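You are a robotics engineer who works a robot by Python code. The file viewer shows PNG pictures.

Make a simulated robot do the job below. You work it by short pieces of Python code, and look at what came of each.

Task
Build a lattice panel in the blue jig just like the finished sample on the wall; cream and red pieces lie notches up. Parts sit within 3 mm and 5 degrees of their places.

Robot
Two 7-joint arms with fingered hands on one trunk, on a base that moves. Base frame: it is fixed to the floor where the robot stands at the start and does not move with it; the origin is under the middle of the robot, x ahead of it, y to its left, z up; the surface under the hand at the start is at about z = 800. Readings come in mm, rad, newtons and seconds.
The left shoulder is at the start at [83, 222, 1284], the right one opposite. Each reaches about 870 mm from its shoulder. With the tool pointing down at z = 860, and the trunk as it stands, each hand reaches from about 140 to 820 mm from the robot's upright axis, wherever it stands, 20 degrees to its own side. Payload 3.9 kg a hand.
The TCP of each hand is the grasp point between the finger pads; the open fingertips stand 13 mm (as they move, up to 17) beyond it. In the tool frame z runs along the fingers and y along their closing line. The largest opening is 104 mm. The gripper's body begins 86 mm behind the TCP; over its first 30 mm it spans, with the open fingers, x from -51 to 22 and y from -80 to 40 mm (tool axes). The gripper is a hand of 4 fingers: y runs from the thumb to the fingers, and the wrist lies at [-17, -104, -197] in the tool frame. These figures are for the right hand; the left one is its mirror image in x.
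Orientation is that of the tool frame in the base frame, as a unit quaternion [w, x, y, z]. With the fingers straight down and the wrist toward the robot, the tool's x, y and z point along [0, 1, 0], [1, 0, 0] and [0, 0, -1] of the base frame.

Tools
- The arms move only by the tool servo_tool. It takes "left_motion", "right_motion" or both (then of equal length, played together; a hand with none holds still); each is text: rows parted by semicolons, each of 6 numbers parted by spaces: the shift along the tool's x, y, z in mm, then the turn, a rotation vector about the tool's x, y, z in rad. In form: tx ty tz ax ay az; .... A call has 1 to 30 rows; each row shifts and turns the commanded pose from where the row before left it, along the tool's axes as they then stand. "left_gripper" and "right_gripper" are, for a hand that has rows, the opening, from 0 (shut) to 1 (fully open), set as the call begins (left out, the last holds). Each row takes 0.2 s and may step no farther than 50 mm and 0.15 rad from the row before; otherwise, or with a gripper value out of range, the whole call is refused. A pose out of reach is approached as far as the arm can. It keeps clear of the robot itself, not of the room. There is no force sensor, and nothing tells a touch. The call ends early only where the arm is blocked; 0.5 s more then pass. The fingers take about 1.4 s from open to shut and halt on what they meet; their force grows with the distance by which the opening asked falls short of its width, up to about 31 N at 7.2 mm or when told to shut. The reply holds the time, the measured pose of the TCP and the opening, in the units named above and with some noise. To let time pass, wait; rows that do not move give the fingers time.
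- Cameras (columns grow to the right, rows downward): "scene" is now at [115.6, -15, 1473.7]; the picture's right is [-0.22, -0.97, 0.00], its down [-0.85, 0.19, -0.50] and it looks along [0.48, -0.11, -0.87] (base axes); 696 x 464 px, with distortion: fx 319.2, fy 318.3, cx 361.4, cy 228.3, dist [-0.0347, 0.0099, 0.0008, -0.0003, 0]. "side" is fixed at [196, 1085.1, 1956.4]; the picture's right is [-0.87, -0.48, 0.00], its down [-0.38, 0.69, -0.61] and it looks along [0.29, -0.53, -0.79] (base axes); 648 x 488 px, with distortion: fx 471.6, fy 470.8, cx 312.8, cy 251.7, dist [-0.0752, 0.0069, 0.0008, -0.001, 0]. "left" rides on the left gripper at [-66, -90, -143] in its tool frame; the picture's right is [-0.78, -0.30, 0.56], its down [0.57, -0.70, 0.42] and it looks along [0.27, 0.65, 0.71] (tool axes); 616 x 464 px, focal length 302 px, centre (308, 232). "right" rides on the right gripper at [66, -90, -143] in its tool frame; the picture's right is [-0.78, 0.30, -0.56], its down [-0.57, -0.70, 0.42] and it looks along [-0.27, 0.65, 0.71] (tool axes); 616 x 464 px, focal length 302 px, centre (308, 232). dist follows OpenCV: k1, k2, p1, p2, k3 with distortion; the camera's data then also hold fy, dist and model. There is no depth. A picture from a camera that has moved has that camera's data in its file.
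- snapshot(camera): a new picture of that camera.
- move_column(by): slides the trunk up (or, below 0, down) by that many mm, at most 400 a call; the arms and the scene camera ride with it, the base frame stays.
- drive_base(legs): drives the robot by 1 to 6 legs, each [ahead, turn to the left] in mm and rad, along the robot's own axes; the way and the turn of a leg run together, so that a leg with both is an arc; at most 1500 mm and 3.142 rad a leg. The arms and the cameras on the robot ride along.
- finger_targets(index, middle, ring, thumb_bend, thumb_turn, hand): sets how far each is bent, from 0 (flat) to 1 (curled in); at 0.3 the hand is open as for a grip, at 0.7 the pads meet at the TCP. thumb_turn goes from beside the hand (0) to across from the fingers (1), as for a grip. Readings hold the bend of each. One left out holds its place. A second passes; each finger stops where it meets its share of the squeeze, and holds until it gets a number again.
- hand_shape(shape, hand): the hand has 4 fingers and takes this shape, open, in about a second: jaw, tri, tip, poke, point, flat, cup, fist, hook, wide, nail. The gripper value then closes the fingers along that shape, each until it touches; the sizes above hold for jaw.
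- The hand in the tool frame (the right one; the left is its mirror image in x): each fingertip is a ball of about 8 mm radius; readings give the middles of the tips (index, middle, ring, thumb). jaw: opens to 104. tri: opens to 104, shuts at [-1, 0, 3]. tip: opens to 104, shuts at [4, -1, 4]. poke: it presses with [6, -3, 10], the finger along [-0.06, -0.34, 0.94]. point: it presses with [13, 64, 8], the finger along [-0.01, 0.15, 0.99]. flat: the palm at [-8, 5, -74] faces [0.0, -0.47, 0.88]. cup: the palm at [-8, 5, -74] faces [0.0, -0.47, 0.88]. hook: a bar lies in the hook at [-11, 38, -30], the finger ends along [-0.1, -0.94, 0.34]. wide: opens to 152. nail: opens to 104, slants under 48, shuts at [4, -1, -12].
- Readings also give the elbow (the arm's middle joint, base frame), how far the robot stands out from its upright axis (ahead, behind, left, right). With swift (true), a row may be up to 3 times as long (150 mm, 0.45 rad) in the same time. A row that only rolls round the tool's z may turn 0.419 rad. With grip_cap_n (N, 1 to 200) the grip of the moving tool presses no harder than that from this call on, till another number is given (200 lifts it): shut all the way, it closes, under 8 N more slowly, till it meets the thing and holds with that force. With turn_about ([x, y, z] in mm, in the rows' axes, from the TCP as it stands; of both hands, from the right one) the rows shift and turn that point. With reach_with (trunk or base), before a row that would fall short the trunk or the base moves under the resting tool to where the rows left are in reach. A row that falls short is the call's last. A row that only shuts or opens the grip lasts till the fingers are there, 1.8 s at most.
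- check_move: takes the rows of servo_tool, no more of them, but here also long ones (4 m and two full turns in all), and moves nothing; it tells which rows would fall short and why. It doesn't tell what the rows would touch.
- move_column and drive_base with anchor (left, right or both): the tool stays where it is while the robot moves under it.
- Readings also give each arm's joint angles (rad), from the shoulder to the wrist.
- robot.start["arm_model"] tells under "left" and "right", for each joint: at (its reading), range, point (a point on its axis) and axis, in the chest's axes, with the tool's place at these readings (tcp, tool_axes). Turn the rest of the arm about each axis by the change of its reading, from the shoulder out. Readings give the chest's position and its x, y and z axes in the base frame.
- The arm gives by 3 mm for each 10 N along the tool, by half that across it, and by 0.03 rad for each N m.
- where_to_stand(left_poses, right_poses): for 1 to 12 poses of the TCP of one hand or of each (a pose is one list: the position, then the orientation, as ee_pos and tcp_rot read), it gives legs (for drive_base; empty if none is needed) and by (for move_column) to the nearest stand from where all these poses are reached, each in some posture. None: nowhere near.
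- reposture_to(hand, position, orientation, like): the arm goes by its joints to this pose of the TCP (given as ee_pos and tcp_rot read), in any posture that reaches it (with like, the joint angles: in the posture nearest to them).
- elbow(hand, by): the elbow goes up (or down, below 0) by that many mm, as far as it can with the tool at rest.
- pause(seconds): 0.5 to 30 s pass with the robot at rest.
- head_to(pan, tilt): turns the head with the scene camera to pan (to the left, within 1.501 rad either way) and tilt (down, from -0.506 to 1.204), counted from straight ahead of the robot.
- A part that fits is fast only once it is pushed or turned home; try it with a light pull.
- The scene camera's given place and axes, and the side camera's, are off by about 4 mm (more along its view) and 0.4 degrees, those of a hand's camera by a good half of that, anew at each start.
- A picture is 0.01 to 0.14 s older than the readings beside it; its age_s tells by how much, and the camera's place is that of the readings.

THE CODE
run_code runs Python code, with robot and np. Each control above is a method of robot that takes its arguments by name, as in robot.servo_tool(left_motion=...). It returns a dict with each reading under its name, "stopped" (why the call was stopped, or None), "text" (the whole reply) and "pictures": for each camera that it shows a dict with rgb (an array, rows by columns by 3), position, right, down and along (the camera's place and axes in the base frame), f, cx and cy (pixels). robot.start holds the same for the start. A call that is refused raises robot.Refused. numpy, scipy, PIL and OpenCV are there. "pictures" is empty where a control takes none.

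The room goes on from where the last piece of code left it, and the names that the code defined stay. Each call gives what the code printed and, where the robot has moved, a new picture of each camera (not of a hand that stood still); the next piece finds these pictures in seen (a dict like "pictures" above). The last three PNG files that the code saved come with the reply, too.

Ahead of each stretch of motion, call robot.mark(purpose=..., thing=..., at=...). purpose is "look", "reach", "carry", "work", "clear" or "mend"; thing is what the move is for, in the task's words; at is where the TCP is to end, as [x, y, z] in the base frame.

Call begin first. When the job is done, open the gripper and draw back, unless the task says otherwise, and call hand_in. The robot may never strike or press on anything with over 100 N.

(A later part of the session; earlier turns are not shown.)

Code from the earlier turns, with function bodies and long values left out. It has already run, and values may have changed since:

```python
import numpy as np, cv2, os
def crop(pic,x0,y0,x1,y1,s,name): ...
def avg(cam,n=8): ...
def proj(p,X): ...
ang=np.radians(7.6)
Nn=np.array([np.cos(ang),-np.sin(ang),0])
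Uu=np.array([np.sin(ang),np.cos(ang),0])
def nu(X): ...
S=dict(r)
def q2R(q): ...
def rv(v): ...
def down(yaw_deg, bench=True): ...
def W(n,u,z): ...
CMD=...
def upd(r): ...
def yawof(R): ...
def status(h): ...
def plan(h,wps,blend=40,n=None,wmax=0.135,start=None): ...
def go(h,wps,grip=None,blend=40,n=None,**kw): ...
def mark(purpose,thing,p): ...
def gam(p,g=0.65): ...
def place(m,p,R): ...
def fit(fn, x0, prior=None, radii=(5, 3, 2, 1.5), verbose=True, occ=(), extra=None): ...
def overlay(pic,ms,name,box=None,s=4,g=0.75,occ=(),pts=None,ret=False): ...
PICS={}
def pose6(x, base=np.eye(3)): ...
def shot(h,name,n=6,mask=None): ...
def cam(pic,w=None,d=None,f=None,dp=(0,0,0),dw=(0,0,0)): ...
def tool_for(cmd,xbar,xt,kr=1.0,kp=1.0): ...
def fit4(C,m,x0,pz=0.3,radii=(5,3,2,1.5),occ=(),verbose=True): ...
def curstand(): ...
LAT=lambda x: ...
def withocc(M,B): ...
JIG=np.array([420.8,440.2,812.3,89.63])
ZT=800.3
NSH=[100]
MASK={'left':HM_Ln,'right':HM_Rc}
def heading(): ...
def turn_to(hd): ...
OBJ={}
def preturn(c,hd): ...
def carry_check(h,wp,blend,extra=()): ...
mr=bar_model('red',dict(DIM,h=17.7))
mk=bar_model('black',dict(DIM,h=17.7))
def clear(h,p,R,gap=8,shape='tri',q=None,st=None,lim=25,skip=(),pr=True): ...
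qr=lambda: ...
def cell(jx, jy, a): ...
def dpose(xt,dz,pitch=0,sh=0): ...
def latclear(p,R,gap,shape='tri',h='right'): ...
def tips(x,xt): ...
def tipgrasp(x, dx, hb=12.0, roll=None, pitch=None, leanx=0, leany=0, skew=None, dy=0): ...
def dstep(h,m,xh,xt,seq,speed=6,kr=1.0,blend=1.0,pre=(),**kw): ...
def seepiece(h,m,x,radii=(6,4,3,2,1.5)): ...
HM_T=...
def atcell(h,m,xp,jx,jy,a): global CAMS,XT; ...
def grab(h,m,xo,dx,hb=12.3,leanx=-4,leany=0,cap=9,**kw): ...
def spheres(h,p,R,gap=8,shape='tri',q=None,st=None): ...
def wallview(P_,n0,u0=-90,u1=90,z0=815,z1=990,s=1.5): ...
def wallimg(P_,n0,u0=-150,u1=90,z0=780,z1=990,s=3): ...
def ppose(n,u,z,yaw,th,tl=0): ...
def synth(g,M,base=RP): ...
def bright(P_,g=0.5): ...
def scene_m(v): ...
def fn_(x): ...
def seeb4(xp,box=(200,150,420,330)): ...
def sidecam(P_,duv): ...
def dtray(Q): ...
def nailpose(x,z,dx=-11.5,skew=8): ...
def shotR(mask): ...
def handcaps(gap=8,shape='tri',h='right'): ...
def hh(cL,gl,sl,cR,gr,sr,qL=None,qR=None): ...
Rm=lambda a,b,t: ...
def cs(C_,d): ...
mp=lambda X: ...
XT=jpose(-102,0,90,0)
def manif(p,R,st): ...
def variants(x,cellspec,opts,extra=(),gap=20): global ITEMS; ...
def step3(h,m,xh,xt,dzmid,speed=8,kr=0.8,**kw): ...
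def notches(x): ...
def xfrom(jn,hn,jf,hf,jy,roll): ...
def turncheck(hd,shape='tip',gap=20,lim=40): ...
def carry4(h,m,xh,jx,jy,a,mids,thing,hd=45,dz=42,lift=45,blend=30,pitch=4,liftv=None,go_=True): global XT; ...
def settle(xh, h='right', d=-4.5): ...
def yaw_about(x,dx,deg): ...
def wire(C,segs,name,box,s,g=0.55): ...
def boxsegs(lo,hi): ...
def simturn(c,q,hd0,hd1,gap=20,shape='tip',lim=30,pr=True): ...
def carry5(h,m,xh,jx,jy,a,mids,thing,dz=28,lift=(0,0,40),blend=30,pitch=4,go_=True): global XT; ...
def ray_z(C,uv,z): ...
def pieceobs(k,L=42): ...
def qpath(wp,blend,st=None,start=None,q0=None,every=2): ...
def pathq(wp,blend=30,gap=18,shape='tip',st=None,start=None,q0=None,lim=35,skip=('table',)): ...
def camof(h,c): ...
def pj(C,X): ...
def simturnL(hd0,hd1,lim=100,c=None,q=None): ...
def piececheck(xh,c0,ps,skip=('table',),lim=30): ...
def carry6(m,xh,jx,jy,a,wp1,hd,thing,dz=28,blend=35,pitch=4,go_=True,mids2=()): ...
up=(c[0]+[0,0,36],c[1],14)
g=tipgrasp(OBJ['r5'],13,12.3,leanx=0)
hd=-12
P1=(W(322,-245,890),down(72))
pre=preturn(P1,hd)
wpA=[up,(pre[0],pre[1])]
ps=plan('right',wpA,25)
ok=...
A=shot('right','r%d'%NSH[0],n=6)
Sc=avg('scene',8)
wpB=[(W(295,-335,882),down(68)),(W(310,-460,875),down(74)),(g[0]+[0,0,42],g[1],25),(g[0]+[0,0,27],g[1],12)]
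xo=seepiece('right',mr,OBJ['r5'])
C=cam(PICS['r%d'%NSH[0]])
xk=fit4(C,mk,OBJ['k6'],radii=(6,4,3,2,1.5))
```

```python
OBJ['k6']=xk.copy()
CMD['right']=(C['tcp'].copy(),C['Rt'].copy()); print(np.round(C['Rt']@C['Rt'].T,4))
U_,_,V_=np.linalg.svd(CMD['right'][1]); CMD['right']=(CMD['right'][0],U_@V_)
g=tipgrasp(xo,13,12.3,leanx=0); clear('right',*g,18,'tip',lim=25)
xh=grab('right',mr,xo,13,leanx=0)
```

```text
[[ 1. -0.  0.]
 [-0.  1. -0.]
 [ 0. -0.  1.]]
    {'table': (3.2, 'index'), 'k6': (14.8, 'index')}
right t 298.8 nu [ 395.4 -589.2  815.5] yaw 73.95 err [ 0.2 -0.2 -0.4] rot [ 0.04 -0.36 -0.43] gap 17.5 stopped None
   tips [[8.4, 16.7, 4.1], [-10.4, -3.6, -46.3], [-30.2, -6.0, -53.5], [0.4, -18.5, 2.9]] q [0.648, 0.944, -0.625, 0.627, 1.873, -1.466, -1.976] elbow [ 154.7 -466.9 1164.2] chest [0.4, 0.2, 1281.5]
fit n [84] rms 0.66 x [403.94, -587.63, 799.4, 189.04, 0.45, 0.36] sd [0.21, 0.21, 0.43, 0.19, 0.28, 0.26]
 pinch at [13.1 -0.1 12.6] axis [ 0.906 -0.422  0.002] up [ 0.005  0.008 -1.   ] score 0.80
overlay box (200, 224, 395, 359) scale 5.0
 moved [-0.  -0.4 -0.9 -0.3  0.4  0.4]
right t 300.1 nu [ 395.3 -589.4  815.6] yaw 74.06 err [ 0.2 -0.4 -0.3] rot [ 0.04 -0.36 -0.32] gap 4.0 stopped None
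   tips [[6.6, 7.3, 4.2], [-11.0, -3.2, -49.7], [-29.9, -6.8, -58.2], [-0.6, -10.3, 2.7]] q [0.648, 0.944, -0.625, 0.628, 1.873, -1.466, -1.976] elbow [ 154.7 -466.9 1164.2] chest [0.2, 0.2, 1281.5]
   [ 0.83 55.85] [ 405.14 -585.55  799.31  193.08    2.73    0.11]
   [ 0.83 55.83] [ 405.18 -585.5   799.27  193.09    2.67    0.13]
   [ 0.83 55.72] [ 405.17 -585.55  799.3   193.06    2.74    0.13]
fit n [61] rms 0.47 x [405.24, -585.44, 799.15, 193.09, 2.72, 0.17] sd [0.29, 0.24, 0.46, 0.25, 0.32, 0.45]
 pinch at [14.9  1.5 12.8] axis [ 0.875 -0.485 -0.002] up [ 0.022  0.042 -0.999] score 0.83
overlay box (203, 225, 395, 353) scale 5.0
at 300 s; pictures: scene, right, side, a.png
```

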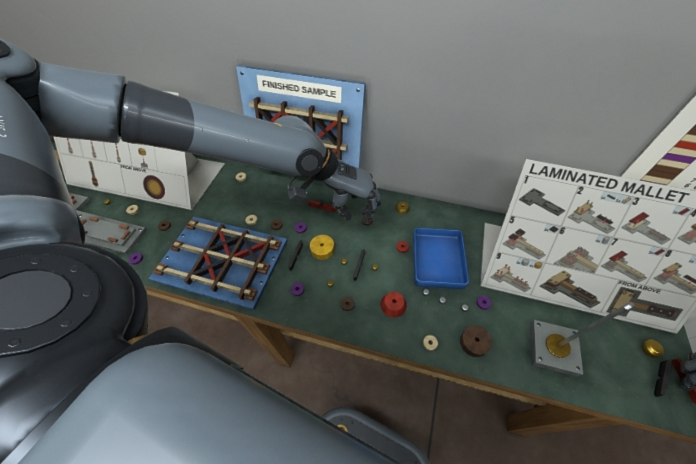

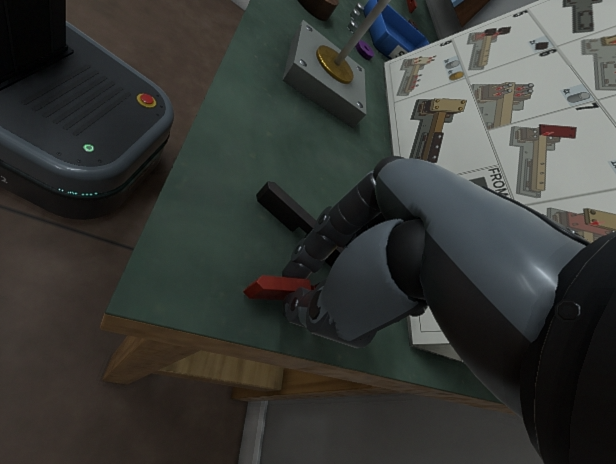

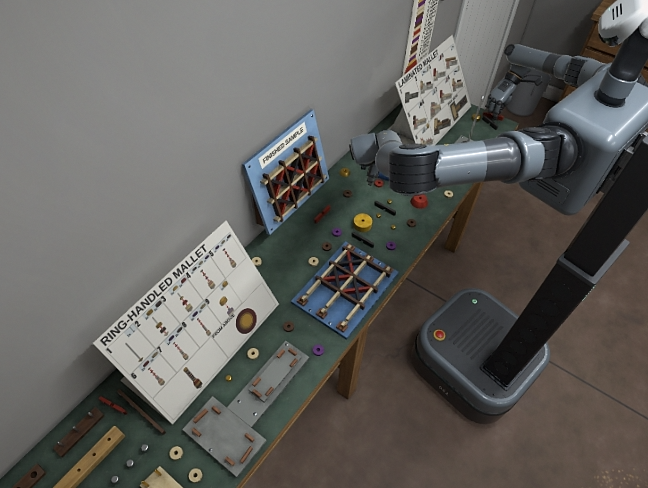

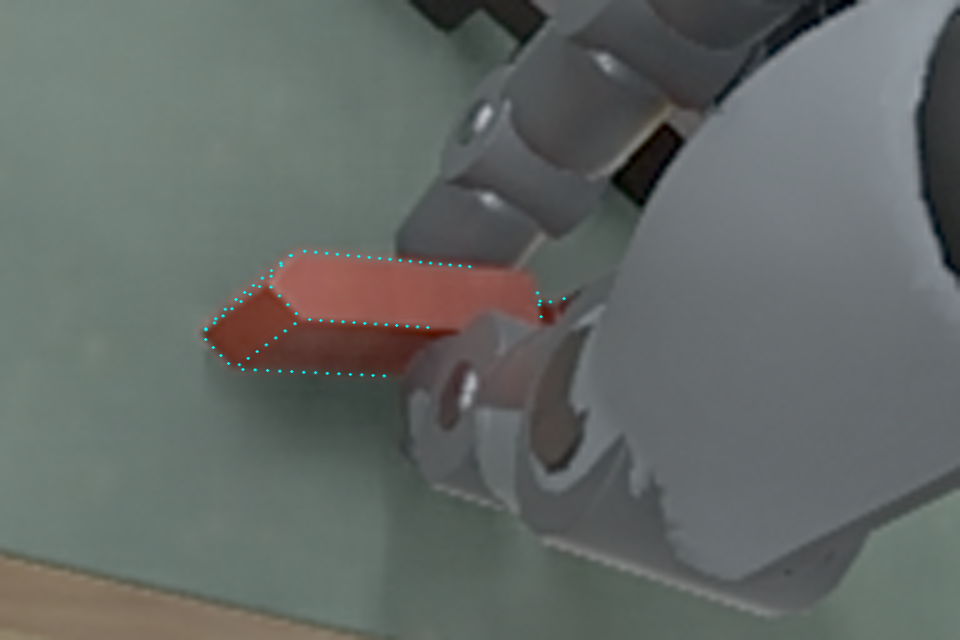

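```python
xs_=xh.copy(); xs_[:3]+=[-0.5,-0.4,0.5]; xs_=settle(xs_,d=-2.5)
c=CMD['right']
wp1=[(c[0]+[0,0,45],c[1],15),(W(312,-460,878),down(73)),(W(293,-335,884),down(68)),(W(320,-243,890),down(68))]
carry6(mr,xs_,-68,34,45,wp1,45,'red piece',blend=45,go_=False)
```

```text
cell -68 34 diag 85.73 vs nominal [-0.44 -0.03 -0.25]
   12 rows q [ 0.15  1.39 -0.75  2.36  1.35 -0.72 -0.59] marg 0.15 dq 0.33 e 0.3 q6max -0.66 elbow [  14. -515. 1214.] {'k6': (23.1, 'index')}
   piece {'cap2': 22.4, 'k6': 17.2}
   turn {'rod': (40.4, 'wr6', -2), 'cone': (37.7, 'index', 24)}
   left turn {}
   piece {}
hover [377.4 378.6 855.2] 18
   16 rows q [ 0.33  0.01 -0.86  1.45 -0.46 -1.54  1.39] marg 0.15 dq 0.23 e 0.2 q6max -0.71 elbow [ 268.  -11. 1013.] {}
   piece {}
12 every row is in reach
at 300 s; pictures: scene, side
```

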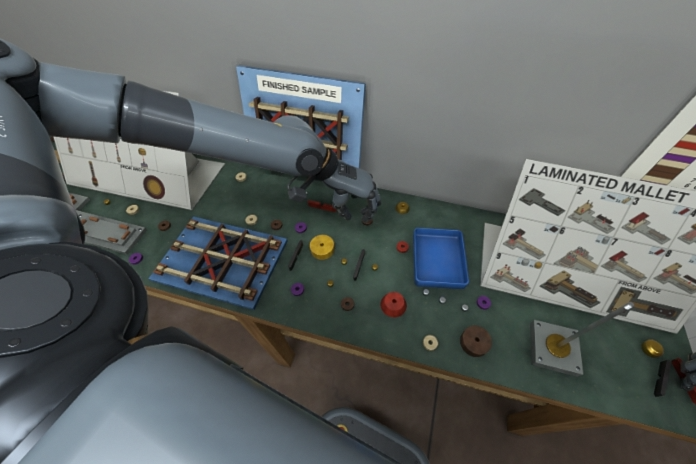

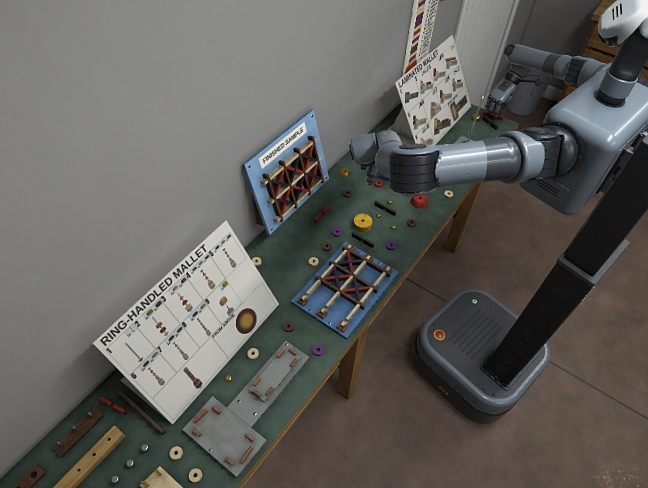

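```python
xt=dpose(cell(-68,34,45),28,4,-1); hov=tool_for(CMD['right'],xs_,xt)
cl45=preturn(CMD['left'],2*heading()-45); print(nu(cl45[0]),yawof(cl45[1]))
print(hh(cl45,20,'tri',hov,4,'tip'), hh(cl45,20,'tri',(hov[0]-[0,0,25],hov[1]),4,'tip'))
```

```text
cell -68 34 diag 85.73 vs nominal [-0.44 -0.03 -0.25]
[193.5 522.9 931.8] -14.262099193629835
(61.8, 'index', 'cam') (65.6, 'index', 'cam')
at 300 s; pictures: none, as the robot has not moved
```

```python
def avgpose(n=8):
    P={h:[] for h in CMD}; Rr={h:[] for h in CMD}
    for i in range(n):
        r=robot.snapshot(camera='side')
        for h in CMD: P[h].append(np.array(r[h+'_ee_pos'],float)); Rr[h].append(q2R(r[h+'_tcp_rot']))
    o={}
    for h in CMD:
        U_,_,V_=np.linalg.svd(np.mean(Rr[h],0)); o[h]=(np.mean(P[h],0),U_@V_)
    return o
r=robot.snapshot(camera='side'); HASPOSE='right_ee_pos' in r; print(HASPOSE)
_turn0=turn_to
def drive(legs):
    t0=S['clock']; a0=avgpose(); rel={h:(a0[h][1].T@(CMD[h][0]-a0[h][0]),a0[h][1].T@CMD[h][1]) for h in CMD}
    r=upd(robot.drive_base(legs=legs)); a1=avgpose()
    for h in CMD: CMD[h]=(a1[h][0]+a1[h][1]@rel[h][0],a1[h][1]@rel[h][1])
    s1=curstand(); print('drive took',round(S['clock']-t0,1),'heading',round(heading(),2),'base',nu([s1[0],s1[1],s1[3]]),r['stopped']); status('right'); status('left'); return r
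if HASPOSE:
    def turn_to(hd): drive([[0,float(np.radians(hd-heading()))]])
xh=carry6(mr,xs_,-68,34,45,wp1,45,'red piece',blend=45)
```

```text
False
cell -68 34 diag 85.73 vs nominal [-0.44 -0.03 -0.25]
   12 rows q [ 0.15  1.39 -0.75  2.36  1.35 -0.72 -0.59] marg 0.15 dq 0.33 e 0.3 q6max -0.66 elbow [  14. -515. 1214.] {'k6': (23.1, 'index')}
   piece {'cap2': 22.4, 'k6': 17.2}
   turn {'rod': (40.4, 'wr6', -2), 'cone': (37.7, 'index', 24)}
   left turn {}
   piece {}
hover [377.4 378.6 855.2] 18
   16 rows q [ 0.33  0.01 -0.86  1.45 -0.46 -1.54  1.39] marg 0.15 dq 0.23 e 0.2 q6max -0.71 elbow [ 268.  -11. 1013.] {}
   piece {}
12 every row is in reach
right t 303.1 nu [ 319.6 -243.1  890.1] yaw 67.69 err [-0.4 -0.1  0.1] rot [-0.2  -0.3  -0.31] gap 2.4 stopped None
   tips [[6.6, 7.3, 4.2], [-11.1, -2.9, -57.2], [-30.3, -5.2, -63.5], [-1.7, -10.9, 2.7]] q [0.154, 1.396, -0.757, 2.368, 1.337, -0.712, -0.572] elbow [  11.7 -513.7 1215.9] chest [-1.2, 0.4, 1280.3]
turn took 3.1 heading 44.99 base [  -0.8    0.1 1280.3] None
right t 306.2 nu [379.3 132.5 890.2] yaw 124.20 err [ 0.  -0.7  0.1] rot [ 0.08 -0.33 -0.34] gap 2.6 stopped None
   tips [[6.6, 7.3, 4.2], [-10.9, -2.1, -56.6], [-30.0, -4.2, -63.5], [0.1, -10.1, 2.8]] q [0.152, 1.398, -0.756, 2.368, 1.337, -0.712, -0.574] elbow [ 436.8 -272.2 1215. ] chest [-0.8, 0.2, 1280.3]
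left t 306.2 nu [194.5 523.5 930.6] yaw -14.57 err [ 0.5 -0.2 -0.6] rot [-0.13 -0.22 -0.31] gap 19.8 stopped None
   tips [[-7.8, 17.9, 4.4], [11.4, 17.7, 3.8], [30.0, -7.0, -54.2], [0.5, -18.5, 2.3]] q [1.192, 1.494, -1.637, 2.054, 1.77, -0.421, -0.457] elbow [-188.7  490.7 1321.6] chest [-0.8, 0.2, 1280.3]
16 every row is in reach
right t 309.8 nu [380.5 377.6 855.5] yaw 18.00 err [ 3.1 -0.9  0.3] rot [ 0.11 -0.38 -0.34] gap 2.5 stopped None
   tips [[6.6, 7.3, 4.2], [-10.9, -2.1, -56.6], [-30.0, -4.2, -63.5], [0.1, -10.1, 2.8]] q [0.387, 0.087, -0.932, 1.47, -0.368, -1.578, 1.463] elbow [ 292.9  -10.2 1018.6] chest [-1.0, 0.5, 1280.2]
 reg right [-0.5  0.6  0.5] [ 0.04 -0.1  -0.  ]
 reg left [-0.4  0.6  1.5] [-0.01  0.    0.03]
   [ 0.79 74.59] [387.06 373.26 840.68 133.05  -0.52   0.89]
   [ 0.78 74.02] [386.71 373.23 841.02 132.72  -0.67   0.95]
   [ 0.78 73.94] [387.08 373.31 840.55 133.12  -0.53   0.71]
fit n [64, 24] rms 0.66 x [386.91, 373.26, 840.82, 132.95, -0.58, 0.87] sd [0.38, 0.22, 0.62, 0.34, 0.31, 0.53]
 in tool [-7.6  5.  15.8] axis [ 0.906 -0.42  -0.051] up [-0.027  0.064 -0.998] pinch at [13.6  1.5 11.7] score 0.79
 reg right [-0.5  0.6  0.5] [ 0.04 -0.1  -0.  ]
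 reg left [-0.3  0.6  1.5] [-0.01  0.    0.03]
0 [ -0.79 -66.96   0.03]
1 [-0.53  0.3   0.01]
2 [-0.28 68.24  0.03]
3 [34.23 -0.24 89.82]
4 [-33.66  -0.25  90.  ]
8 [-102.78   -0.11   90.17]
cell -68 34 diag 85.62 vs nominal [-0.26 -0.22 -0.58]
 reg right [0.1 0.5 0.9] [0.05 0.06 0.  ]
 reg left [-0.1  0.6  1.6] [-0.01  0.02  0.03]
fit n [63, 24] rms 0.62 x [387.25, 373.42, 840.28, 133.25, -0.56, 0.15] sd [0.36, 0.21, 0.54, 0.34, 0.29, 0.47]
 in tool [-7.2  4.8 16.8] axis [ 0.903 -0.424 -0.064] up [-0.038  0.07  -0.997] pinch at [13.4  1.5 12.6] score 0.78
overlay box (206, 236, 397, 343) scale 5.0
overlay box (311, 50, 400, 182) scale 7.0
  tip +1: out 0.07 side -2.26 height 27.9;  tip -1: out -0.08 side -1.09 height 28.1;  roll -0.6
at 310 s; pictures: scene, right, left, side, a.png, b.png
```

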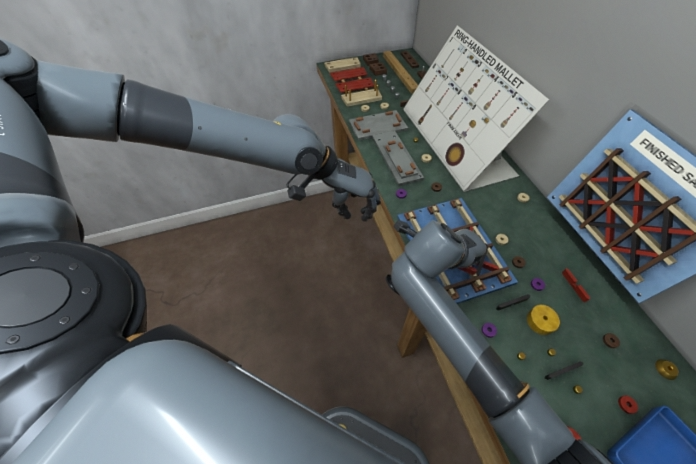

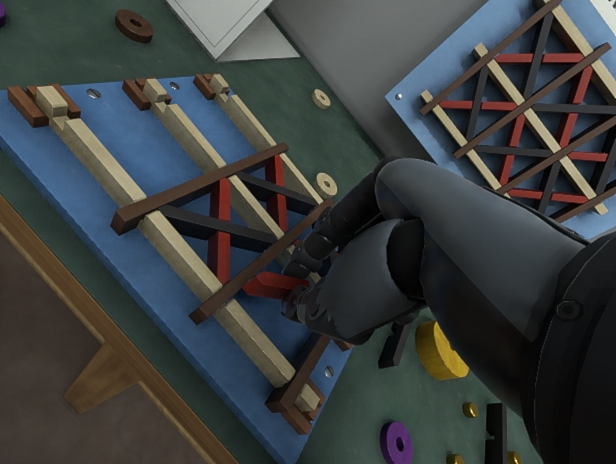

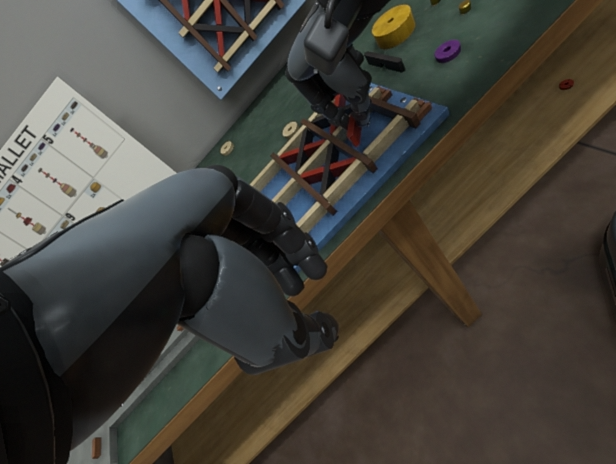

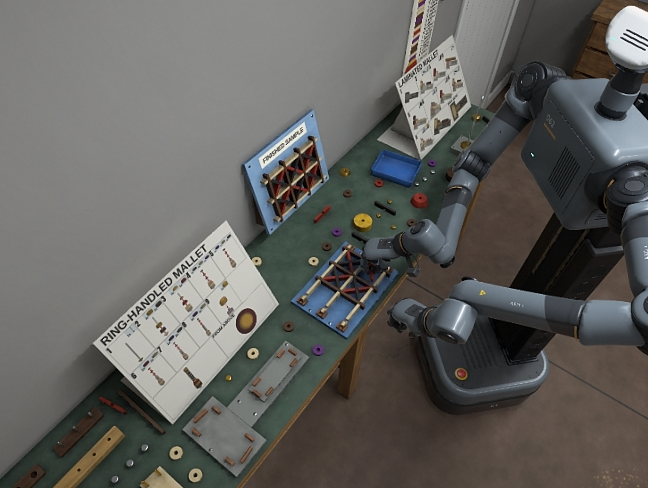

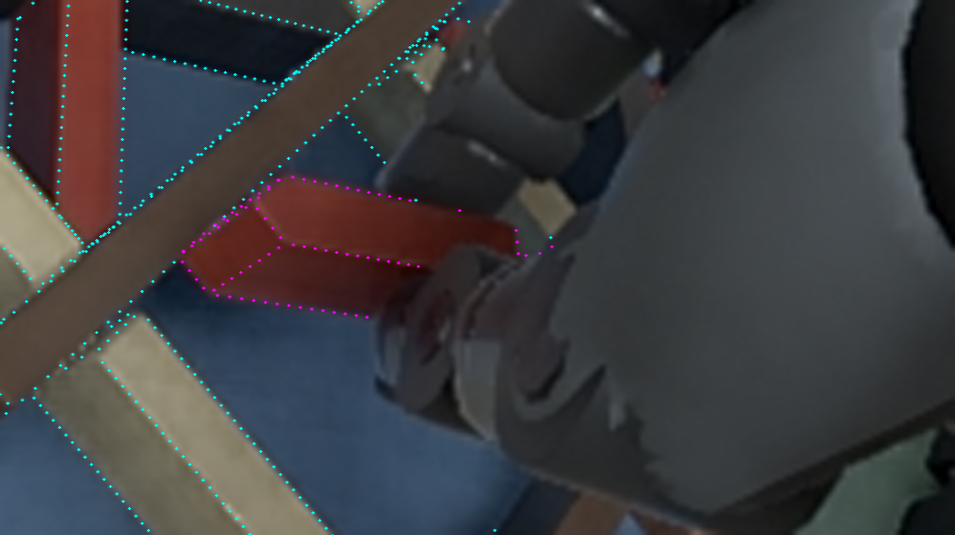

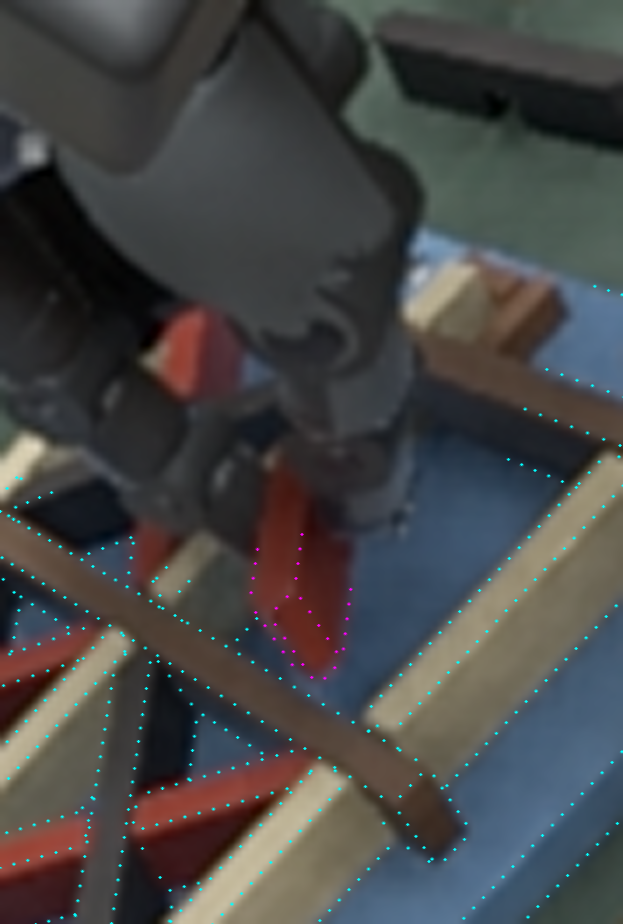

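```python
CB=CAMS[1][0]
for x_,nm in ((xh,'a.png'),(xh+[0,0,1.5,0,0,3],'b.png')):
    overlay(CB,[place(mr,*pose6(x_))],nm,box=(320,80,380,160),s=12,g=0.6)
```

```text
overlay box (320, 80, 380, 160) scale 12.0
overlay box (320, 80, 380, 160) scale 12.0
at 310 s; pictures: a.png, b.png
```

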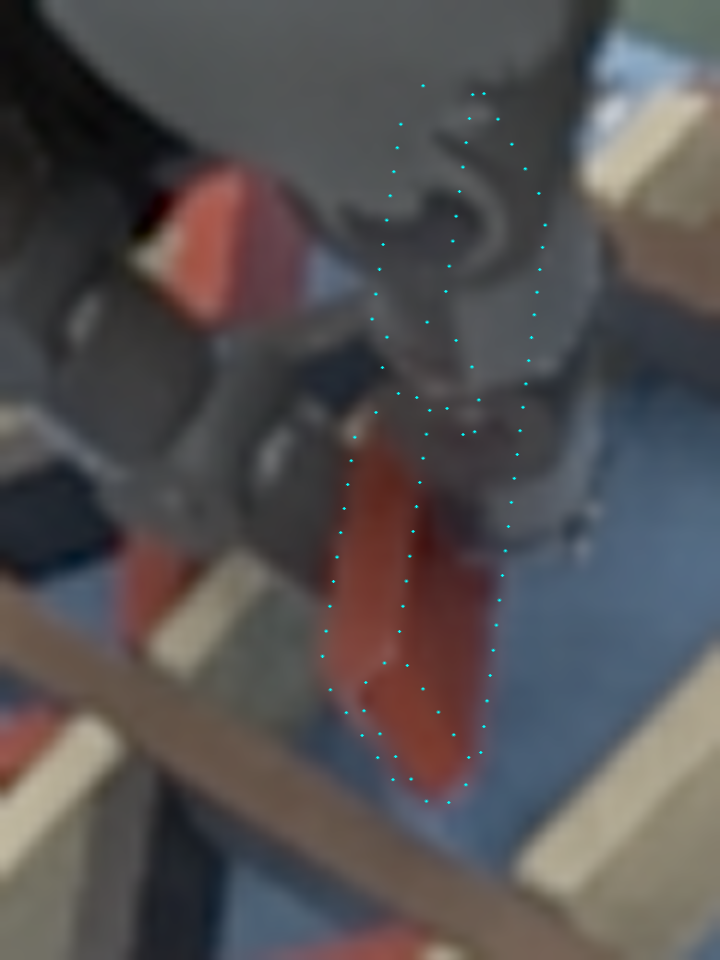

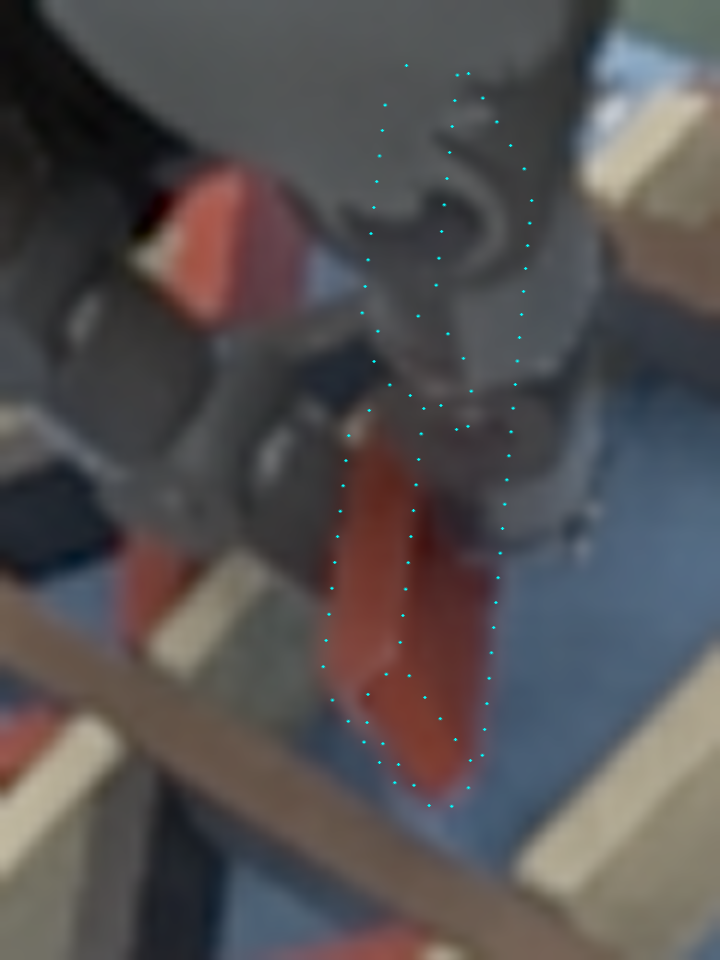

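```python
xq=xh.copy(); xq[5]=0.6
xh=dstep('right',mr,xq,XT,[(23.5,4,-1.1),(18.8,4,-1.1)],speed=5)
```

```text
right t 310.8 nu [378.6 378.  845.7] yaw 19.10 err [2.2 0.8 0.3] rot [ 0.32 -0.64 -0.28] gap 2.5 stopped None
   tips [[6.6, 7.3, 4.2], [-10.9, -2.1, -56.6], [-30.0, -4.2, -63.5], [0.1, -10.1, 2.8]] q [0.405, 0.073, -0.96, 1.412, -0.382, -1.585, 1.456] elbow [ 292.    -7.1 1018.8] chest [-1.2, 0.7, 1280.2]
 reg right [ 0.6 -0.4  1.1] [0.03 0.09 0.07]
 reg left [-0.2  0.6  1.5] [-0.    0.02  0.02]
fit n [62, 21] rms 0.60 x [388.12, 370.17, 830.99, 133.06, 0.32, 5.54] sd [0.47, 0.2, 0.7, 0.35, 0.3, 0.48]
 in tool [-8.2  5.1 17. ] axis [ 0.911 -0.412 -0.03 ] up [-0.003  0.067 -0.998] pinch at [14.   1.8 13.2] score 0.79
overlay box (207, 236, 399, 344) scale 5.0
overlay box (317, 52, 403, 187) scale 7.0
  tip +1: out -3.06 side -0.76 height 14.7;  tip -1: out 2.66 side 0.69 height 22.7;  roll 0.3
at 311 s; pictures: scene, right, side, a.png, b.png
```

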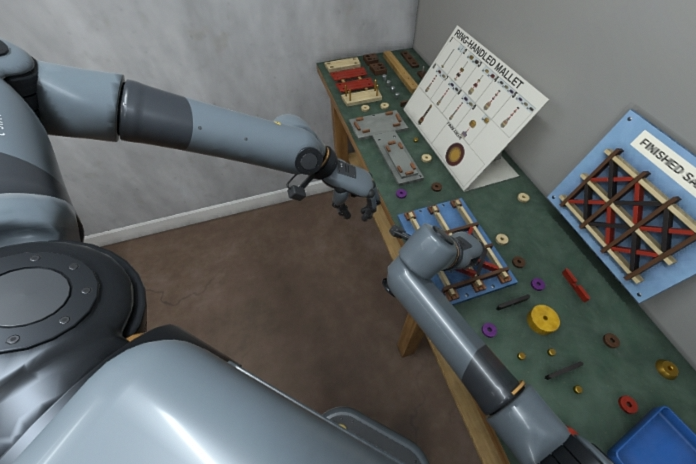

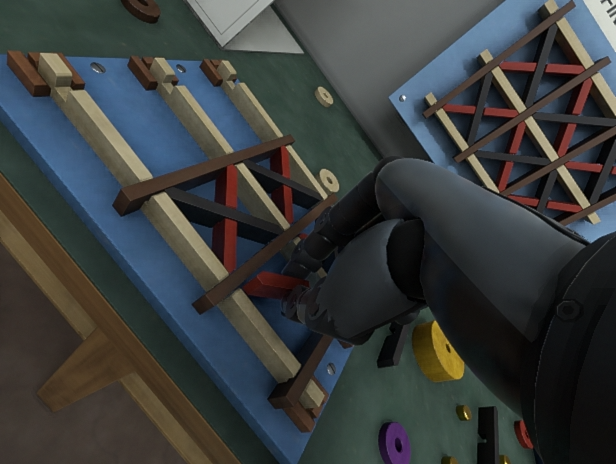

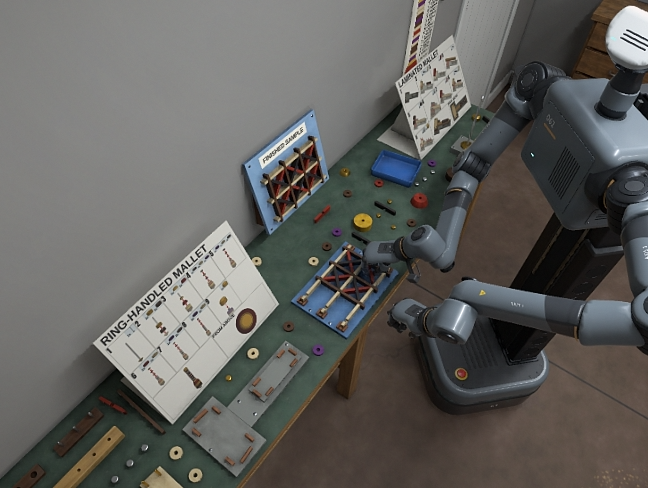

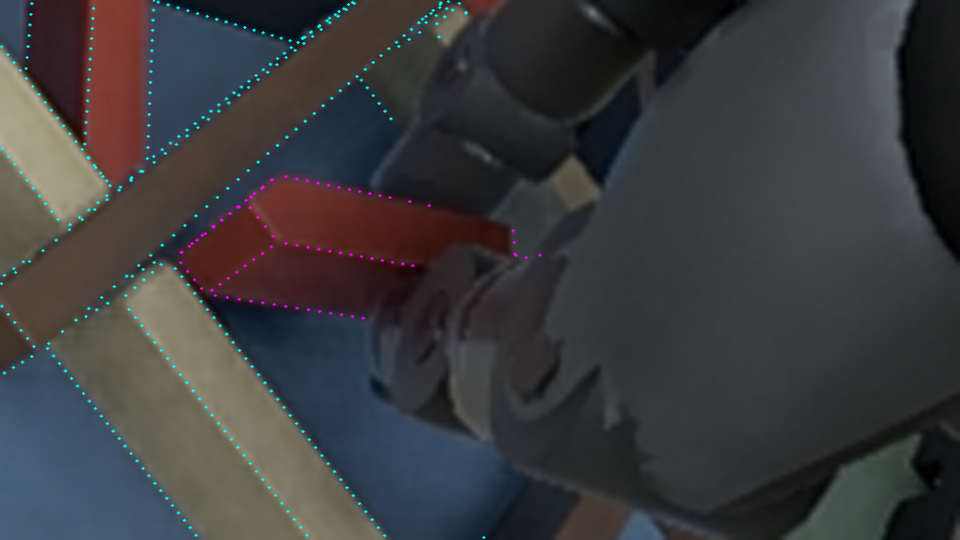

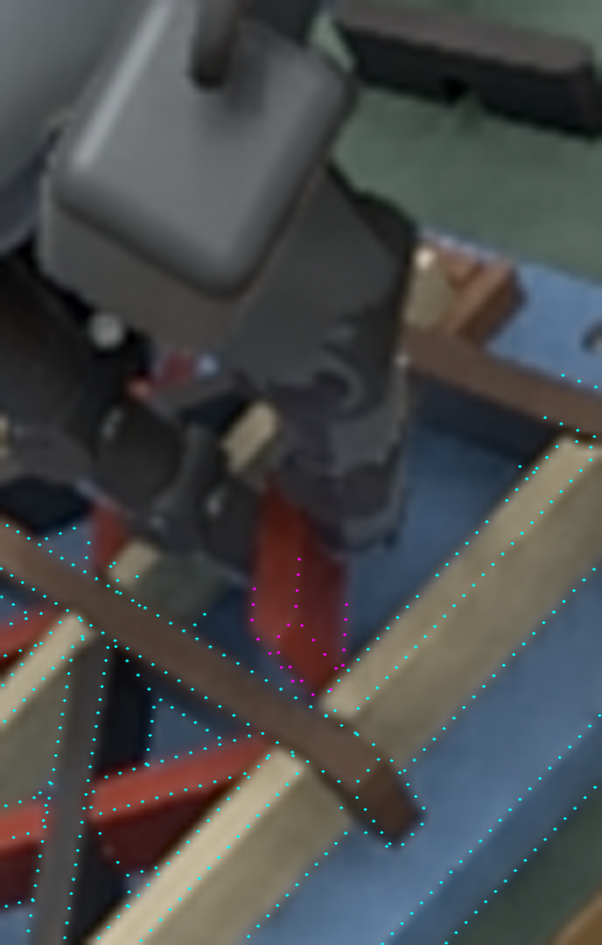

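```python
xq=xh.copy(); xq[5]=4.9; xq[2]-=0.15
xh=dstep('right',mr,xq,XT,[(18.5,4,0.3)],speed=2)
Sc=avg('scene',10); crop(gam(Sc,0.6),435,235,505,295,14,'c.png')
```

```text
right t 311.5 nu [376.8 379.5 845.3] yaw 19.85 err [ 2.6  0.5 -0.2] rot [ 0.21 -0.38 -0.48] gap 2.5 stopped None
   tips [[6.6, 7.3, 4.2], [-10.9, -2.1, -56.6], [-30.0, -4.2, -63.5], [0.1, -10.1, 2.8]] q [0.398, 0.079, -0.96, 1.424, -0.379, -1.569, 1.452] elbow [ 291.9   -8.2 1019.3] chest [-0.9, 0.5, 1280.2]
 reg right [ 0.5 -0.1  0.2] [-0.01  0.07  0.08]
 reg left [-0.   0.5  1.3] [-0.    0.02  0.02]
fit n [57, 19] rms 0.63 x [385.98, 372.16, 829.54, 133.39, -0.22, 4.57] sd [0.44, 0.25, 0.54, 0.41, 0.34, 0.53]
 in tool [-8.5  5.4 17.4] axis [ 0.914 -0.404 -0.028] up [-0.004  0.06  -0.998] pinch at [14.4  2.  13.6] score 0.77
overlay box (207, 235, 399, 344) scale 5.0
overlay box (318, 55, 404, 189) scale 7.0
  tip +1: out -0.07 side -0.37 height 13.9;  tip -1: out -0.20 side 0.60 height 20.6;  roll -0.2
at 312 s; pictures: scene, side, a.png, b.png, c.png
```

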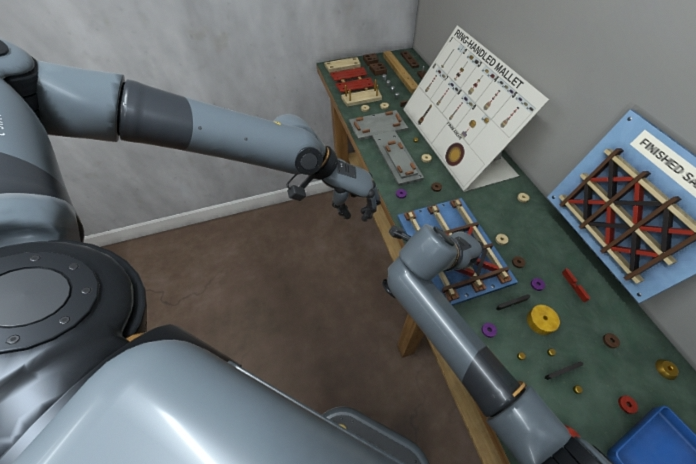

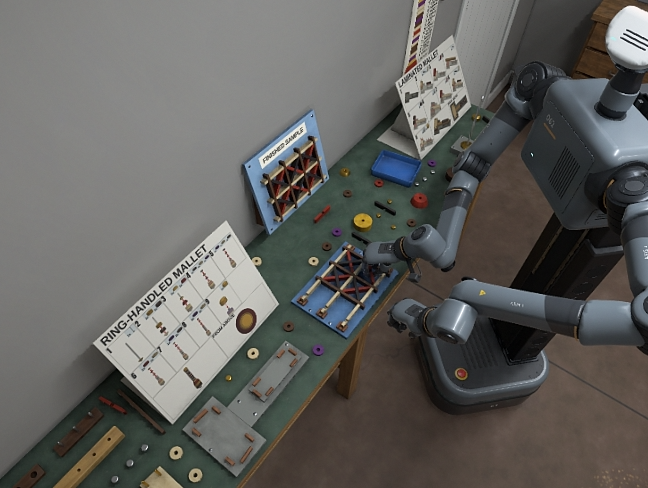

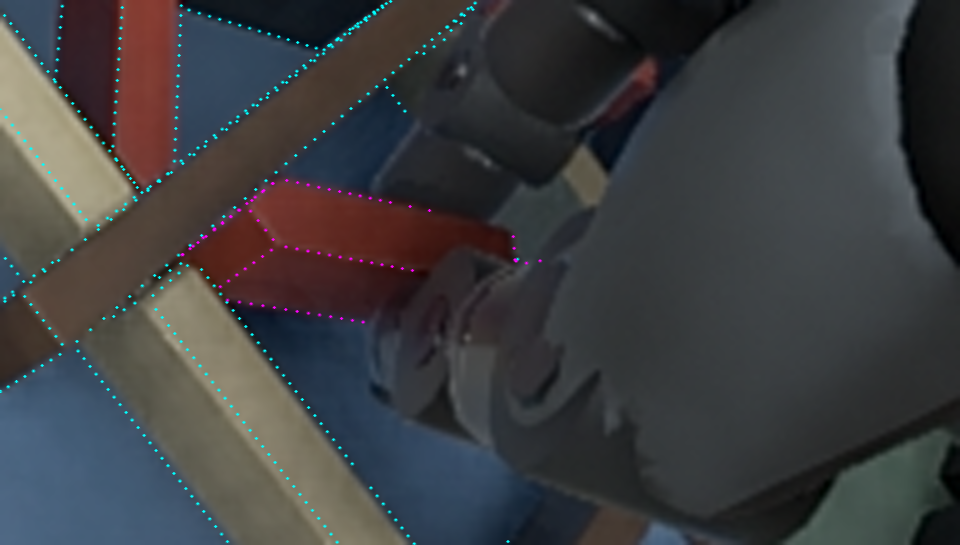

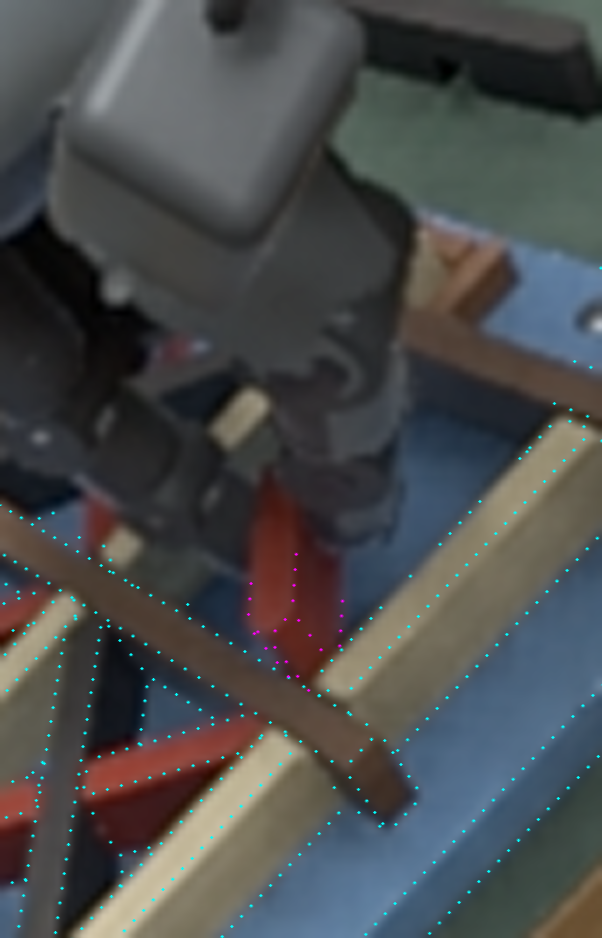

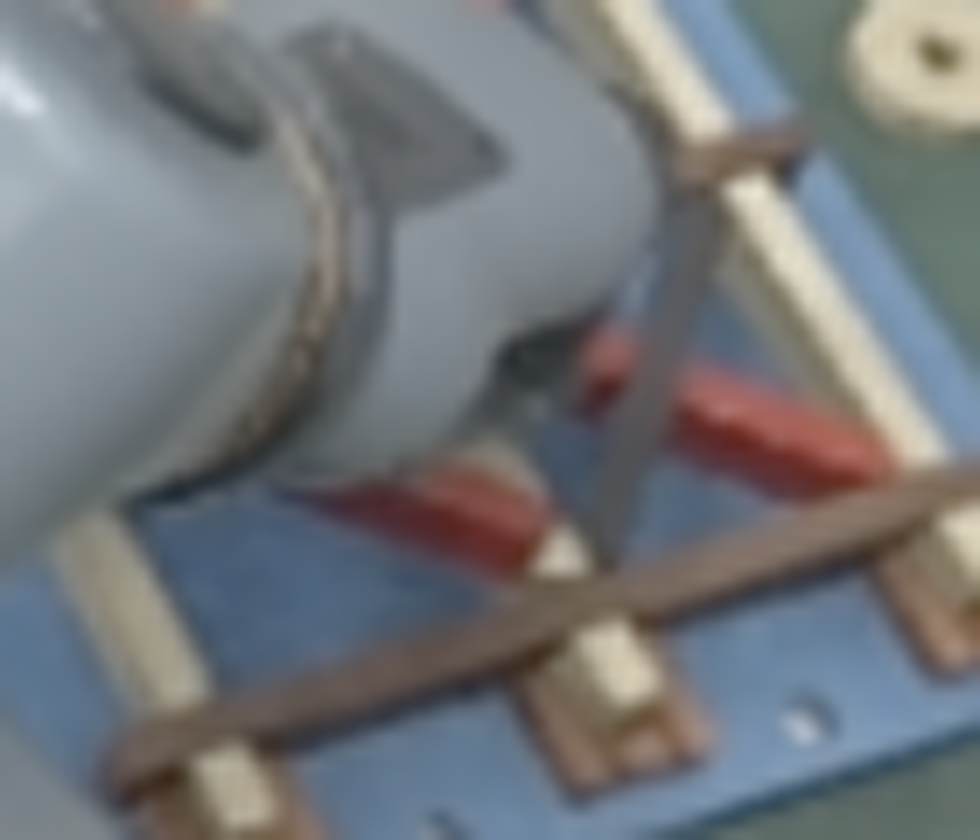

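```python
def adj(P,w,d=(0,0,0)):
    q=dict(P); q['src']=P.get('src',P); Rr=rv(np.radians(w)); q['position']=P['position']+np.asarray(d,float)
    for k in('right','down','along'): q[k]=Rr@P[k]
    return q
def armocc(h,gap,shape):
    # hand and arm as occluders
    q=np.array(S[h+'_joint angles']); Q,r,N=spheres(h,*CMD[h],gap,shape,q); X=Q[:,:1]*Nn+Q[:,1:2]*Uu+Q[:,2:]*np.array([0,0,1.])
    return X,r
def scenecam(n=12,gap=4,shape='tip',w0=None):
    P=avg('scene',n); M=np.zeros(P['rgb'].shape[:2],np.uint8)
    P0=adj(P,SW[0]) 
    for h in CMD:
        X,r=armocc(h,gap if h=='right' else 20,shape if h=='right' else 'tri'); uv=proj(P0,X); dist=np.linalg.norm(X-P['position'],axis=1)
        for (u_,v_),rr,dd in zip(uv,r,dist):
            if abs(u_)<2000 and abs(v_)<2000: cv2.circle(M,(int(u_),int(v_)),int(rr*P['f']/dd*1.12+2),1,-1)
    P['mask']=M>0; return P
SW=[np.zeros(3)]
P=avg('scene',12)
uv=proj(P,LAT(JIG)[0].reshape(-1,3)); print(uv.min(0),uv.max(0))
overlay(P,[LAT(JIG)],'a.png',box=(390,190,530,320),s=8)
```

```text
[396.7664664  195.14687885] [517.28439881 304.98022082]
overlay box (390, 190, 530, 320) scale 8.0
at 312 s; pictures: a.png
```

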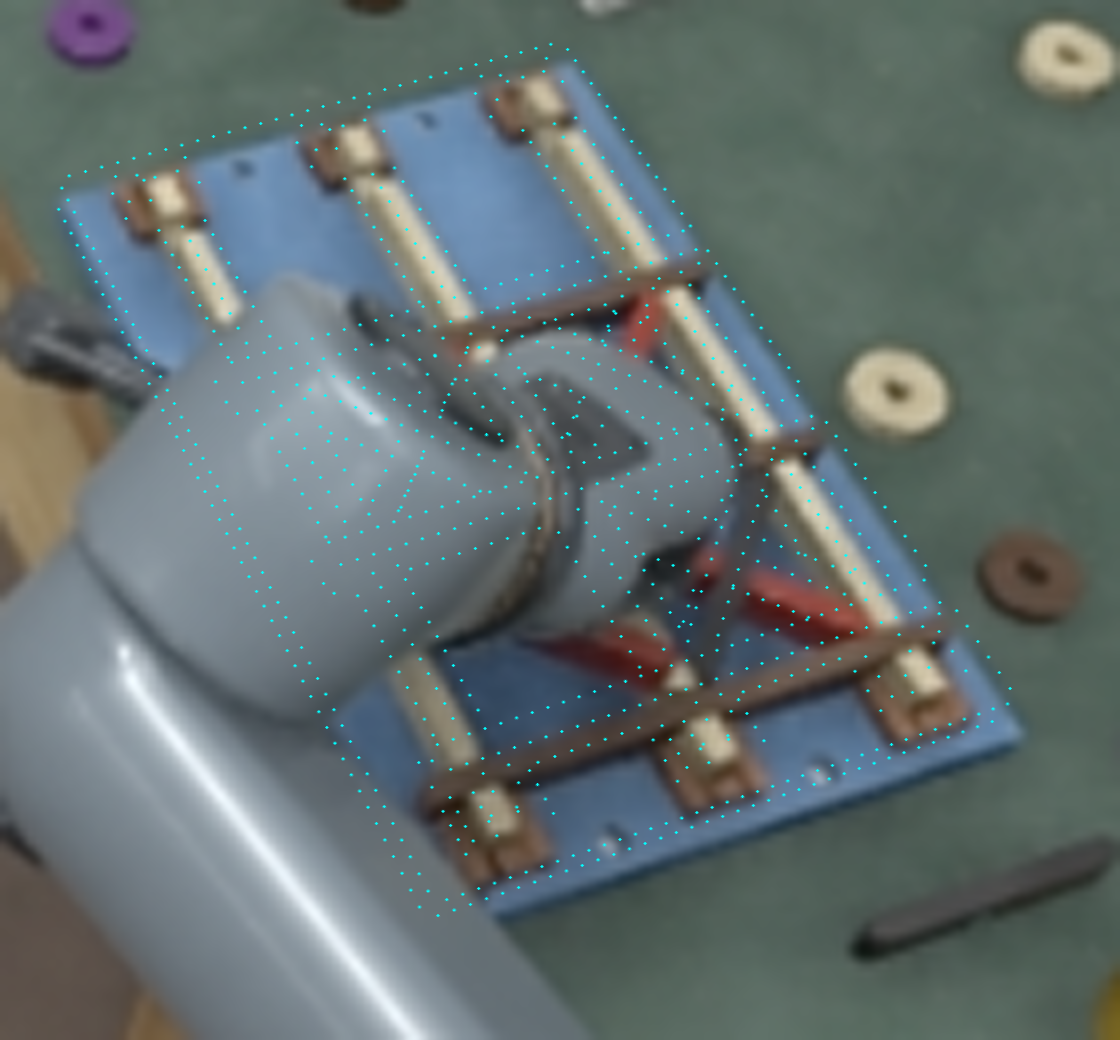

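```python
def adj2(P,x):
    q=dict(P); q['src']=P; Rr=rv(P['along']*np.radians(x[2])+P['right']*x[1]/P['f']-P['down']*x[0]/P['f']); q['position']=P['position']+(W(420,420,820)-P['position'])*x[3]/700
    for k in('right','down','along'): q[k]=Rr@P[k]
    return q
SX=[np.array([0.3,2.3,0,0])]
def scenereg(occ=(),n=12,gap=4,shape='tip',grow=1.0):
    P=avg('scene',n); M=np.zeros(P['rgb'].shape[:2],np.uint8); P0=adj2(P,SX[0])
    for h in CMD:
        X,r=armocc(h,gap if h=='right' else 20,shape if h=='right' else 'tri'); uv=proj(P0,X); dist=np.linalg.norm(X-P['position'],axis=1)
        for (u_,v_),rr,dd in zip(uv,r,dist):
            if abs(u_)<2000 and abs(v_)<2000: cv2.circle(M,(int(u_),int(v_)),int(rr*P['f']/dd*grow+1.5),1,-1)
    P['mask']=M>0; Mo=withocc(LAT(JIG),occ)
    x=fit(lambda x:[(adj2(P,x),Mo)],SX[0],prior=[2,2,0.5,6],radii=(2.5,1.5,1.2)); SX[0]=x
    return adj2(P,x)
CS=scenereg(place(mr,*pose6(xh))[1])
lb=LAT(JIG)[1]
cams=CAMS+[(CS,[])]
x3=fit(lambda x:[(C,withocc(place(mr,*pose6(x)),oc+lb)) for C,oc in cams],xh,prior=(1.5,1.5,1.5,2.5,4,2.5),radii=(2,1.5,1.2)); tips(x3,XT)
overlay(CS,[withocc(LAT(JIG),place(mr,*pose6(x3))[1]),withocc(place(mr,*pose6(x3)),lb)],'a.png',box=(440,240,520,300),s=16)
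```

```text
fit n [416] rms 0.69 x [0.76, 1.83, -0.91, 7.98] sd [0.04, 0.08, 0.04, 0.58]
fit n [58, 19, 16] rms 0.63 x [386.23, 372.1, 829.24, 133.33, -0.28, 4.55] sd [0.42, 0.24, 0.5, 0.36, 0.33, 0.52]
  tip +1: out -0.29 side -0.55 height 13.6;  tip -1: out 0.02 side 0.51 height 20.2;  roll -0.3
overlay box (440, 240, 520, 300) scale 16.0
at 312 s; pictures: a.png
```

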